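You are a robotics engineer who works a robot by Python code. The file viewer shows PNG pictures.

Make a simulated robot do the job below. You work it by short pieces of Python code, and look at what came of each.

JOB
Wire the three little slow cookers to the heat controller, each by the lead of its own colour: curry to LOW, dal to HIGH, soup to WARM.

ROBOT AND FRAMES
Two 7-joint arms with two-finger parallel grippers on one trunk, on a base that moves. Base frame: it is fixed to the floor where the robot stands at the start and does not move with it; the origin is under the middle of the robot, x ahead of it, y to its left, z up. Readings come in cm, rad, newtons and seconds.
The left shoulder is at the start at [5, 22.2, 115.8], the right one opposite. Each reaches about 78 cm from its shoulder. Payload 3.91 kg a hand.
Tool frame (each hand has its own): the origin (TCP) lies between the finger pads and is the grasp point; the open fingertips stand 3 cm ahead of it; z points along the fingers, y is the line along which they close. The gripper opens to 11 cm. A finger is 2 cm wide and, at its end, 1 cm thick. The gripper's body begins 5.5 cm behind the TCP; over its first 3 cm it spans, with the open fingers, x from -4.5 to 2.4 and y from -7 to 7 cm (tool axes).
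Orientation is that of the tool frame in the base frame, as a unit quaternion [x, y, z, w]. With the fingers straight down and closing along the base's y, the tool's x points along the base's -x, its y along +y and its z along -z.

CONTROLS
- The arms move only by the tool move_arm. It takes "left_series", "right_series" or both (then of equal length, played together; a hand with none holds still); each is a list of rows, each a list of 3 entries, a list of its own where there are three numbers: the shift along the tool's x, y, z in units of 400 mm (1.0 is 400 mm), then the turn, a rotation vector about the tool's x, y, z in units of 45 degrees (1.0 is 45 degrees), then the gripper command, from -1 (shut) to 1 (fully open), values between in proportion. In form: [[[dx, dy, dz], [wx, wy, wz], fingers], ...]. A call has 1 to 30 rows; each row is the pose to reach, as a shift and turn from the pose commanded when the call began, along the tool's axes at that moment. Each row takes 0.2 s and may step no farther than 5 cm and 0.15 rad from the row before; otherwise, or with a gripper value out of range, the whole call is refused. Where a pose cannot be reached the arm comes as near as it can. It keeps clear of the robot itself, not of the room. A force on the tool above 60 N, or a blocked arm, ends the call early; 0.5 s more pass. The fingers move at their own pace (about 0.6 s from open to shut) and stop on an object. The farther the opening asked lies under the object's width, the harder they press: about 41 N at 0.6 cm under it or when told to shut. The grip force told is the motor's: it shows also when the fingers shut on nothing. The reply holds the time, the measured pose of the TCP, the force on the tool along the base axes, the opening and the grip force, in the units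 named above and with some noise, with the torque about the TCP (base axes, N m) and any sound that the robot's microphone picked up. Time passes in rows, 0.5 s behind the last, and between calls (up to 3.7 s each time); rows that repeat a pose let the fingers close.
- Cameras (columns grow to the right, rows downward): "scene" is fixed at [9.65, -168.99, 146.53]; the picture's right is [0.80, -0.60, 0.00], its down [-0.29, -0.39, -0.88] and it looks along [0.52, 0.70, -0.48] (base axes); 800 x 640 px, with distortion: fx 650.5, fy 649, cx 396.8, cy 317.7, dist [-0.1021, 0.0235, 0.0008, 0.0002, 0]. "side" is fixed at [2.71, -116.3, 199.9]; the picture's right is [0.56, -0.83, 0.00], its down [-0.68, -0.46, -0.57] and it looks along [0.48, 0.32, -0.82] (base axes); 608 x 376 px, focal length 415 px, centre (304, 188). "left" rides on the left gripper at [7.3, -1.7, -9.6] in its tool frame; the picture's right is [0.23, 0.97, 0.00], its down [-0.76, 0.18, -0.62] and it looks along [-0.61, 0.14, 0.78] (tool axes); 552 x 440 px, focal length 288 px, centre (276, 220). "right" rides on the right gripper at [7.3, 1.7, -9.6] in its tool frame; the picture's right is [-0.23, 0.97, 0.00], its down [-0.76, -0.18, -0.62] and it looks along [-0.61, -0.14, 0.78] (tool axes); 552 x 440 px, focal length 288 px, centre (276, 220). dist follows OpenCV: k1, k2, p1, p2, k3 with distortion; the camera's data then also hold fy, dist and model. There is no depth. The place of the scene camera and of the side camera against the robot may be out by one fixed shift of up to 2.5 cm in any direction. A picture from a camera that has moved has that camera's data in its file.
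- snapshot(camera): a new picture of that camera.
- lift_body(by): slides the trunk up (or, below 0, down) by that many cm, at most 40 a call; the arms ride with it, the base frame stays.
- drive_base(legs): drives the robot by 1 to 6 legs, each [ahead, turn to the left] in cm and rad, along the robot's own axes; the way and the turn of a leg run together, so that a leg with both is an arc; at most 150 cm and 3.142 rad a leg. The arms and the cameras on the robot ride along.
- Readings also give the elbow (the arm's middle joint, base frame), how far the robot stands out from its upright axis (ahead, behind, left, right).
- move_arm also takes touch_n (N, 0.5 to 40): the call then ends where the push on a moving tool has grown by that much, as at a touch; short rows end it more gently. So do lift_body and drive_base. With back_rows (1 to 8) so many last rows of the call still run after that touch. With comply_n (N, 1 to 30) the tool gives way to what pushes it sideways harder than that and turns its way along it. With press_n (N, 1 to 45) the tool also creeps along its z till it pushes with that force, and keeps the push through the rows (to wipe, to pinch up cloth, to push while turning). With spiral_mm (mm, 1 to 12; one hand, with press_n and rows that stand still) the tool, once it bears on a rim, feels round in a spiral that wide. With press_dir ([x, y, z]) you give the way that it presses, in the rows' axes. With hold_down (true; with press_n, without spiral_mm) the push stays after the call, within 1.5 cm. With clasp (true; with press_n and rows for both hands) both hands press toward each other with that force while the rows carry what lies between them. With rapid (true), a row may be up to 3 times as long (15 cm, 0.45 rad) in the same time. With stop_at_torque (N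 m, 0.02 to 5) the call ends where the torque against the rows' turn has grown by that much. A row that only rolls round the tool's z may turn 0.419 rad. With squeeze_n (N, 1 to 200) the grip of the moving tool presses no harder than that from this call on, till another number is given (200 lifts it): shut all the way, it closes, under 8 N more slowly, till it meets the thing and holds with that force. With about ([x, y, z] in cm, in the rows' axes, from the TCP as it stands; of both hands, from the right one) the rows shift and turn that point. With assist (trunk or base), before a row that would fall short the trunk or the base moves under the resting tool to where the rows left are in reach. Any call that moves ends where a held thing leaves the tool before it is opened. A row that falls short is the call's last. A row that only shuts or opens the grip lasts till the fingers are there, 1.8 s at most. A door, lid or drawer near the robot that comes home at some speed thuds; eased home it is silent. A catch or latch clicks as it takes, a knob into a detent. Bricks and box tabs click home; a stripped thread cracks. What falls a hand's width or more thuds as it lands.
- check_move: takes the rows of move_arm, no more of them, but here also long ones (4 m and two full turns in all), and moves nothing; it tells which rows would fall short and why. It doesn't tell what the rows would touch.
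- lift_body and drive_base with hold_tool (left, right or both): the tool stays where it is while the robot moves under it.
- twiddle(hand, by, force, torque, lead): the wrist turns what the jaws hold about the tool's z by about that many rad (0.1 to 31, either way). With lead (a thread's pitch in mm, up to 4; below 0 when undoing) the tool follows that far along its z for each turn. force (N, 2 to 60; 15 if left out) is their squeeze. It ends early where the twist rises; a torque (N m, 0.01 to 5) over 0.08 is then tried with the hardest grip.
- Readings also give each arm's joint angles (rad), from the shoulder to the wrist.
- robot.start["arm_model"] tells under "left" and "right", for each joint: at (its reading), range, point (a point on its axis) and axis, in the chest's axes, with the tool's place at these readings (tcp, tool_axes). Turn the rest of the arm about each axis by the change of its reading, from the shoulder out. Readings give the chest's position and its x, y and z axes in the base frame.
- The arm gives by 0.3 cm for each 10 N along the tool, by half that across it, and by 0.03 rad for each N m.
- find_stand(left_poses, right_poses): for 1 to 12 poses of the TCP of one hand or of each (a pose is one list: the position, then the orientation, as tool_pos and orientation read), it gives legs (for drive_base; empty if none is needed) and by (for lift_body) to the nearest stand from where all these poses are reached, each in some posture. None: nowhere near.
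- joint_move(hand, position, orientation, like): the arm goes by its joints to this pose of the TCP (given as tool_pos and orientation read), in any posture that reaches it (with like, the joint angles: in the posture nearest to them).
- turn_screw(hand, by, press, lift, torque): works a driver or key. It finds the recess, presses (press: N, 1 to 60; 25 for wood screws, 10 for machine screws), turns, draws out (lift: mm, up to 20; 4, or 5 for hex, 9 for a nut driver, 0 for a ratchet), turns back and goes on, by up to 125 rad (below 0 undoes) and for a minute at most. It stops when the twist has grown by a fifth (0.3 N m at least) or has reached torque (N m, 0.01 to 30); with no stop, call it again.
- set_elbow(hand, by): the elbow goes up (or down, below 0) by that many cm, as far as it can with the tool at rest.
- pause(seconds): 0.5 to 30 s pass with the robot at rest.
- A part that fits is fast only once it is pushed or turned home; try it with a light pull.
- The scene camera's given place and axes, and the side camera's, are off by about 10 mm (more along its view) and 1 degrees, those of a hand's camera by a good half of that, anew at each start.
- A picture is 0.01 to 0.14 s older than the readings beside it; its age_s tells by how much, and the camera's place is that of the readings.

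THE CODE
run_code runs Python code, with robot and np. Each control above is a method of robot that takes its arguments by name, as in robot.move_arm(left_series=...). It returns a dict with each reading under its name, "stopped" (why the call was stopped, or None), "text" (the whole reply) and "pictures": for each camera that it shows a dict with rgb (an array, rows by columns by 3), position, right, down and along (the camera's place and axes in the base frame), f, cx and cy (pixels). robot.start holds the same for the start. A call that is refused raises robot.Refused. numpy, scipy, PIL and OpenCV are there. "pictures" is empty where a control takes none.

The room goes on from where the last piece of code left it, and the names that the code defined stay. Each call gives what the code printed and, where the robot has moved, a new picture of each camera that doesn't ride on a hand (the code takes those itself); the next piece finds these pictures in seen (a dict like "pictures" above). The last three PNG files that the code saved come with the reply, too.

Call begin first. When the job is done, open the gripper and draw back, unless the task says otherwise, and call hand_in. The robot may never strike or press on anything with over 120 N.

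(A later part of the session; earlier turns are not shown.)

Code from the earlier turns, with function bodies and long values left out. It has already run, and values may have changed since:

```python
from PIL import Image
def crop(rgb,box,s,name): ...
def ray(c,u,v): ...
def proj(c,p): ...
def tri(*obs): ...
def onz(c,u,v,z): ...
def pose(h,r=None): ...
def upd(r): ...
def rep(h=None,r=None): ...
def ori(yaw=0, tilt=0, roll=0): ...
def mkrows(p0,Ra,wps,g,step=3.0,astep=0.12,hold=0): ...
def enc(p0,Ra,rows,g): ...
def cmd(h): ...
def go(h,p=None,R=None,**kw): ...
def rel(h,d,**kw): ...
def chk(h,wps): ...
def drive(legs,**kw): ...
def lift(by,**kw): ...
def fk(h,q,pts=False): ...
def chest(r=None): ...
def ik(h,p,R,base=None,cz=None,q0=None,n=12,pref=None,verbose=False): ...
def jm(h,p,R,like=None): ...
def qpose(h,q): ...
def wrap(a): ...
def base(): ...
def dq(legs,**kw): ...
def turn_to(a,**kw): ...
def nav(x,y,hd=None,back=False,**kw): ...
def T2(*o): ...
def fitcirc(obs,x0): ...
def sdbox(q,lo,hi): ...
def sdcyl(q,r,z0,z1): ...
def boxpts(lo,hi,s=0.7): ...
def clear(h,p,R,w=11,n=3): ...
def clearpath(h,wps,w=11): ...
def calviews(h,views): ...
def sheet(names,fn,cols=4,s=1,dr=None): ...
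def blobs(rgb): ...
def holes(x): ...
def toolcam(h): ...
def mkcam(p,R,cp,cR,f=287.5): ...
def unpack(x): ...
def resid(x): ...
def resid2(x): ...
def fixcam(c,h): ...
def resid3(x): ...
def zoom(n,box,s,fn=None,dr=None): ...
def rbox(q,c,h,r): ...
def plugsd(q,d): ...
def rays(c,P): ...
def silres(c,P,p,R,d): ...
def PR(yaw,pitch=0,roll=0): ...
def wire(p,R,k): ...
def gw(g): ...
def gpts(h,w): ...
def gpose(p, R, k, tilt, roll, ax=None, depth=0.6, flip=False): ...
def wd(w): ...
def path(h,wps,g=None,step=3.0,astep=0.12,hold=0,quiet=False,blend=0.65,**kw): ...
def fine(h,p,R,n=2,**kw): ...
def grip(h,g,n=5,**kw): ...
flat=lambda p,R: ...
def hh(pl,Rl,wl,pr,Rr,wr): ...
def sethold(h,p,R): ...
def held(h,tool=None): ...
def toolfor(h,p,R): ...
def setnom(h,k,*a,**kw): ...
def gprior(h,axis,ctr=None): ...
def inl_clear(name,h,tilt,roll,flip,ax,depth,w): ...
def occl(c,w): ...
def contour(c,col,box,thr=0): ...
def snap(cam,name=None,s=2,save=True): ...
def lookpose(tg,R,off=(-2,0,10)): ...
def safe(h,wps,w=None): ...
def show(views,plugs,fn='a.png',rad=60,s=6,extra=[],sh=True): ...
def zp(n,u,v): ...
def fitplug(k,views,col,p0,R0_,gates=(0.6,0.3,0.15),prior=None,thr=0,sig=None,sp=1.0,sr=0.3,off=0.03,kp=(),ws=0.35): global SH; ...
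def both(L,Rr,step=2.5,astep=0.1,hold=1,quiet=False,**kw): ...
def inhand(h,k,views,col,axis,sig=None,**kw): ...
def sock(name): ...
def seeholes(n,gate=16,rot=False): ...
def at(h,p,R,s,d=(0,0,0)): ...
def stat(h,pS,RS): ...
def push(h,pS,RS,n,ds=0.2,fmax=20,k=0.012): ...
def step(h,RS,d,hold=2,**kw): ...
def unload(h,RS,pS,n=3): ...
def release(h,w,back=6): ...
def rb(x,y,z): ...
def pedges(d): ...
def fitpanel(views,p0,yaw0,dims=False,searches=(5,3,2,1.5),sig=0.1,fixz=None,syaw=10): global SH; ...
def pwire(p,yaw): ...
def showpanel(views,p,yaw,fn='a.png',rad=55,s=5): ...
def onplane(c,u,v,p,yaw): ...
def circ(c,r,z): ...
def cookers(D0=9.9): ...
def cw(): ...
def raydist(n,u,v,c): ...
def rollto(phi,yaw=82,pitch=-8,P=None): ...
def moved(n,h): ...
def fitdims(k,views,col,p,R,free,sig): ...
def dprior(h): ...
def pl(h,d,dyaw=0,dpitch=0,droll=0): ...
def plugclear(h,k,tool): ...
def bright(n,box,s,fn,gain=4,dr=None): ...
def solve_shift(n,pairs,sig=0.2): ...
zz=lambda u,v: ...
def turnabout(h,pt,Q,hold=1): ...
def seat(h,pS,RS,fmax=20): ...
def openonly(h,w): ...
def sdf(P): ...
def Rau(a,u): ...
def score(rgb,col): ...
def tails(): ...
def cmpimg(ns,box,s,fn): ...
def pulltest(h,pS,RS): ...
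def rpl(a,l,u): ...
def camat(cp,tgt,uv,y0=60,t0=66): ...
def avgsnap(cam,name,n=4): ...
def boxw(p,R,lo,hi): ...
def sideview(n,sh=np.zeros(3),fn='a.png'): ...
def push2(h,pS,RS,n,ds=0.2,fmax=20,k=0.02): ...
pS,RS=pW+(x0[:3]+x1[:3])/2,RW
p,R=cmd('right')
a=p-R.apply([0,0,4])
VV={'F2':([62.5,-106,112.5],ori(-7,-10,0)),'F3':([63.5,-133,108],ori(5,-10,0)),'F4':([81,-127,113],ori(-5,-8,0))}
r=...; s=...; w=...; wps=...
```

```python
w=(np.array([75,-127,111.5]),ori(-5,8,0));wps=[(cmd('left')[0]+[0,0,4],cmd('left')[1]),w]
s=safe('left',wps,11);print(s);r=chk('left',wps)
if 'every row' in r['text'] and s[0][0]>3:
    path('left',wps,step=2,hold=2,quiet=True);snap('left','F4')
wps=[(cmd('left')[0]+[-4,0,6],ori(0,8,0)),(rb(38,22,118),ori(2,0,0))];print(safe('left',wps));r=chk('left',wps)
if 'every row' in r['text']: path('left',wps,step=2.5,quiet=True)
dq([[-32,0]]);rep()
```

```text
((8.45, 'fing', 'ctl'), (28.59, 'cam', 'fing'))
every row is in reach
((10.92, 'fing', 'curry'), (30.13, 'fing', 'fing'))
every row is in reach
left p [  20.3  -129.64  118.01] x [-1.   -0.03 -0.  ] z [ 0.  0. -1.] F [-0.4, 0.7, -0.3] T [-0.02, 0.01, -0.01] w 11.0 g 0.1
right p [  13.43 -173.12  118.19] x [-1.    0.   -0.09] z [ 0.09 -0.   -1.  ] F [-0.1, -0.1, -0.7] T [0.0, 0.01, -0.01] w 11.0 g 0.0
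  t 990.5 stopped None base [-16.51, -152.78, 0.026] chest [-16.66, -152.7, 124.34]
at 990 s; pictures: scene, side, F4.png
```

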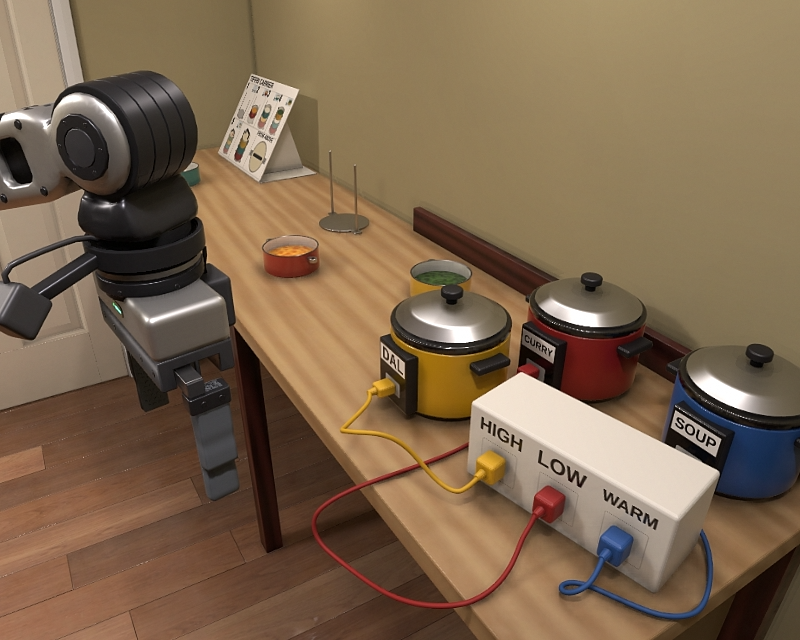

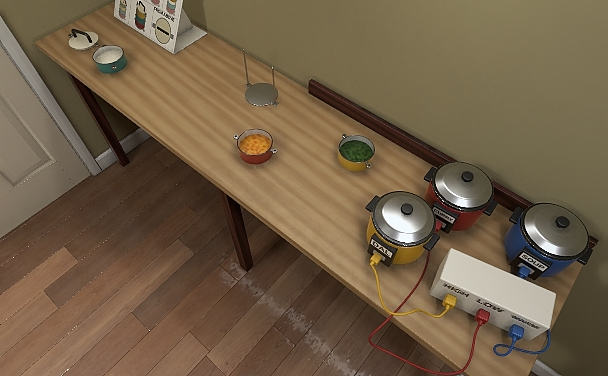

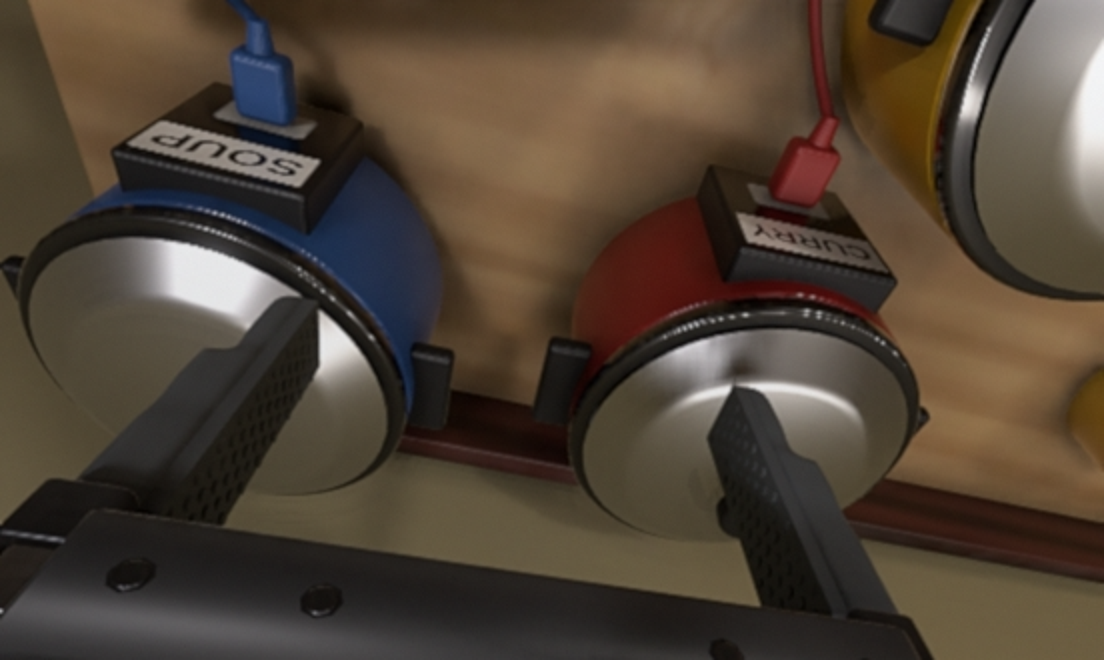

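```python
r=upd(robot.pause(seconds=4));rep()
a=np.asarray(robot.start['pictures']['side']['rgb'],np.uint8);b=np.asarray(robot.snapshot(camera='side')['pictures']['side']['rgb'],np.uint8)
Image.fromarray(np.vstack([a,b])).resize((1216,1504),Image.BICUBIC).save('a.png')
```

```text
left p [  20.28 -129.65  118.  ] x [-1.   -0.03 -0.  ] z [ 0.  0. -1.] F [-0.1, 0.6, -0.6] T [-0.01, 0.04, -0.01] w 11.0 g 0.0
right p [  13.4  -173.11  118.18] x [-1.    0.   -0.09] z [ 0.09 -0.   -1.  ] F [-0.4, 0.2, 1.0] T [-0.01, 0.01, 0.0] w 11.0 g 0.1
  t 994.5 stopped None base [-16.56, -152.78, 0.026] chest [-16.68, -152.7, 124.33]
at 994 s; pictures: scene, side, a.png
```

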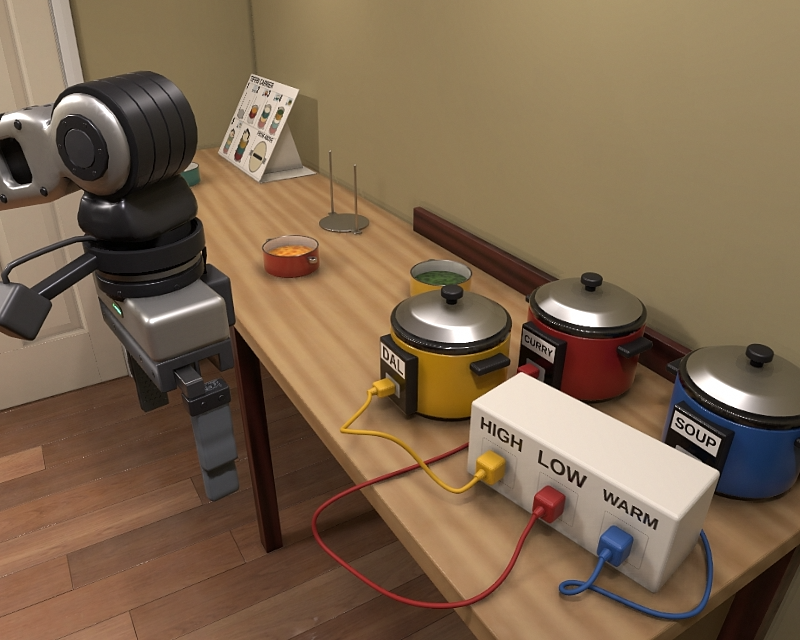

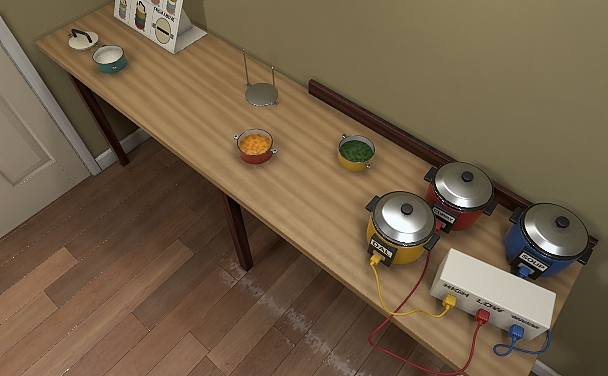

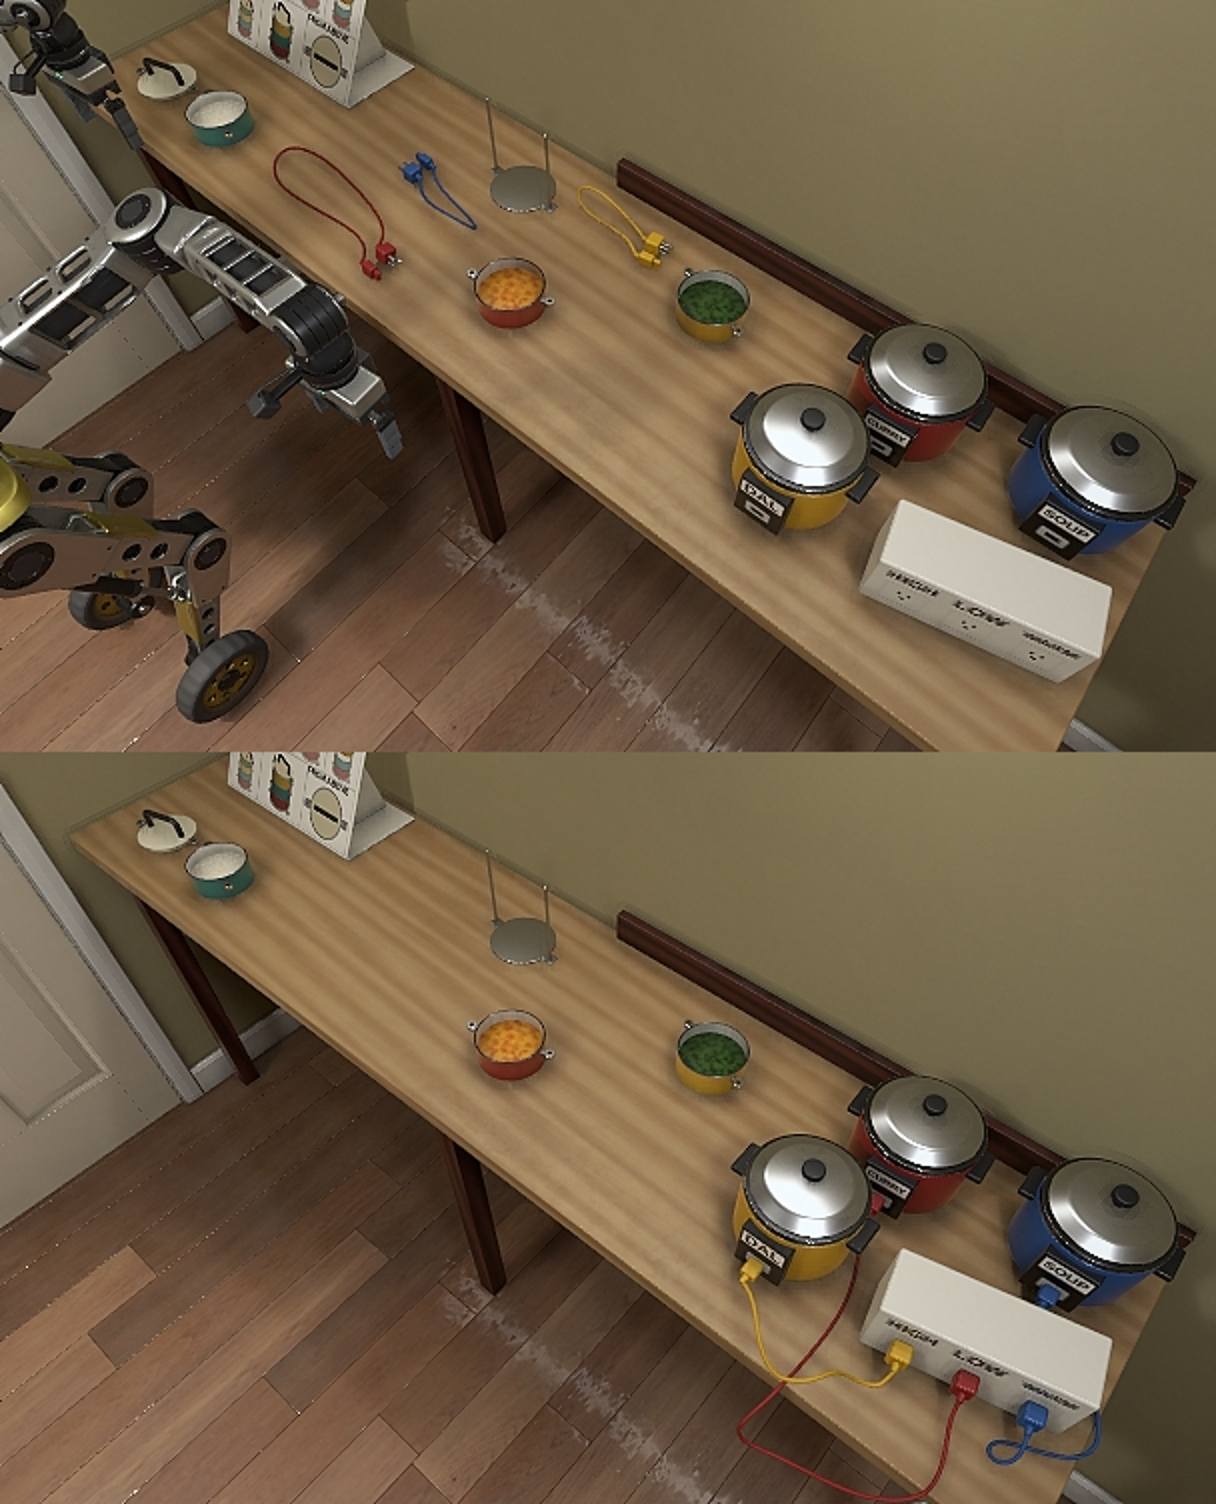

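Request:
hand_in()

```text
Handed in.
```

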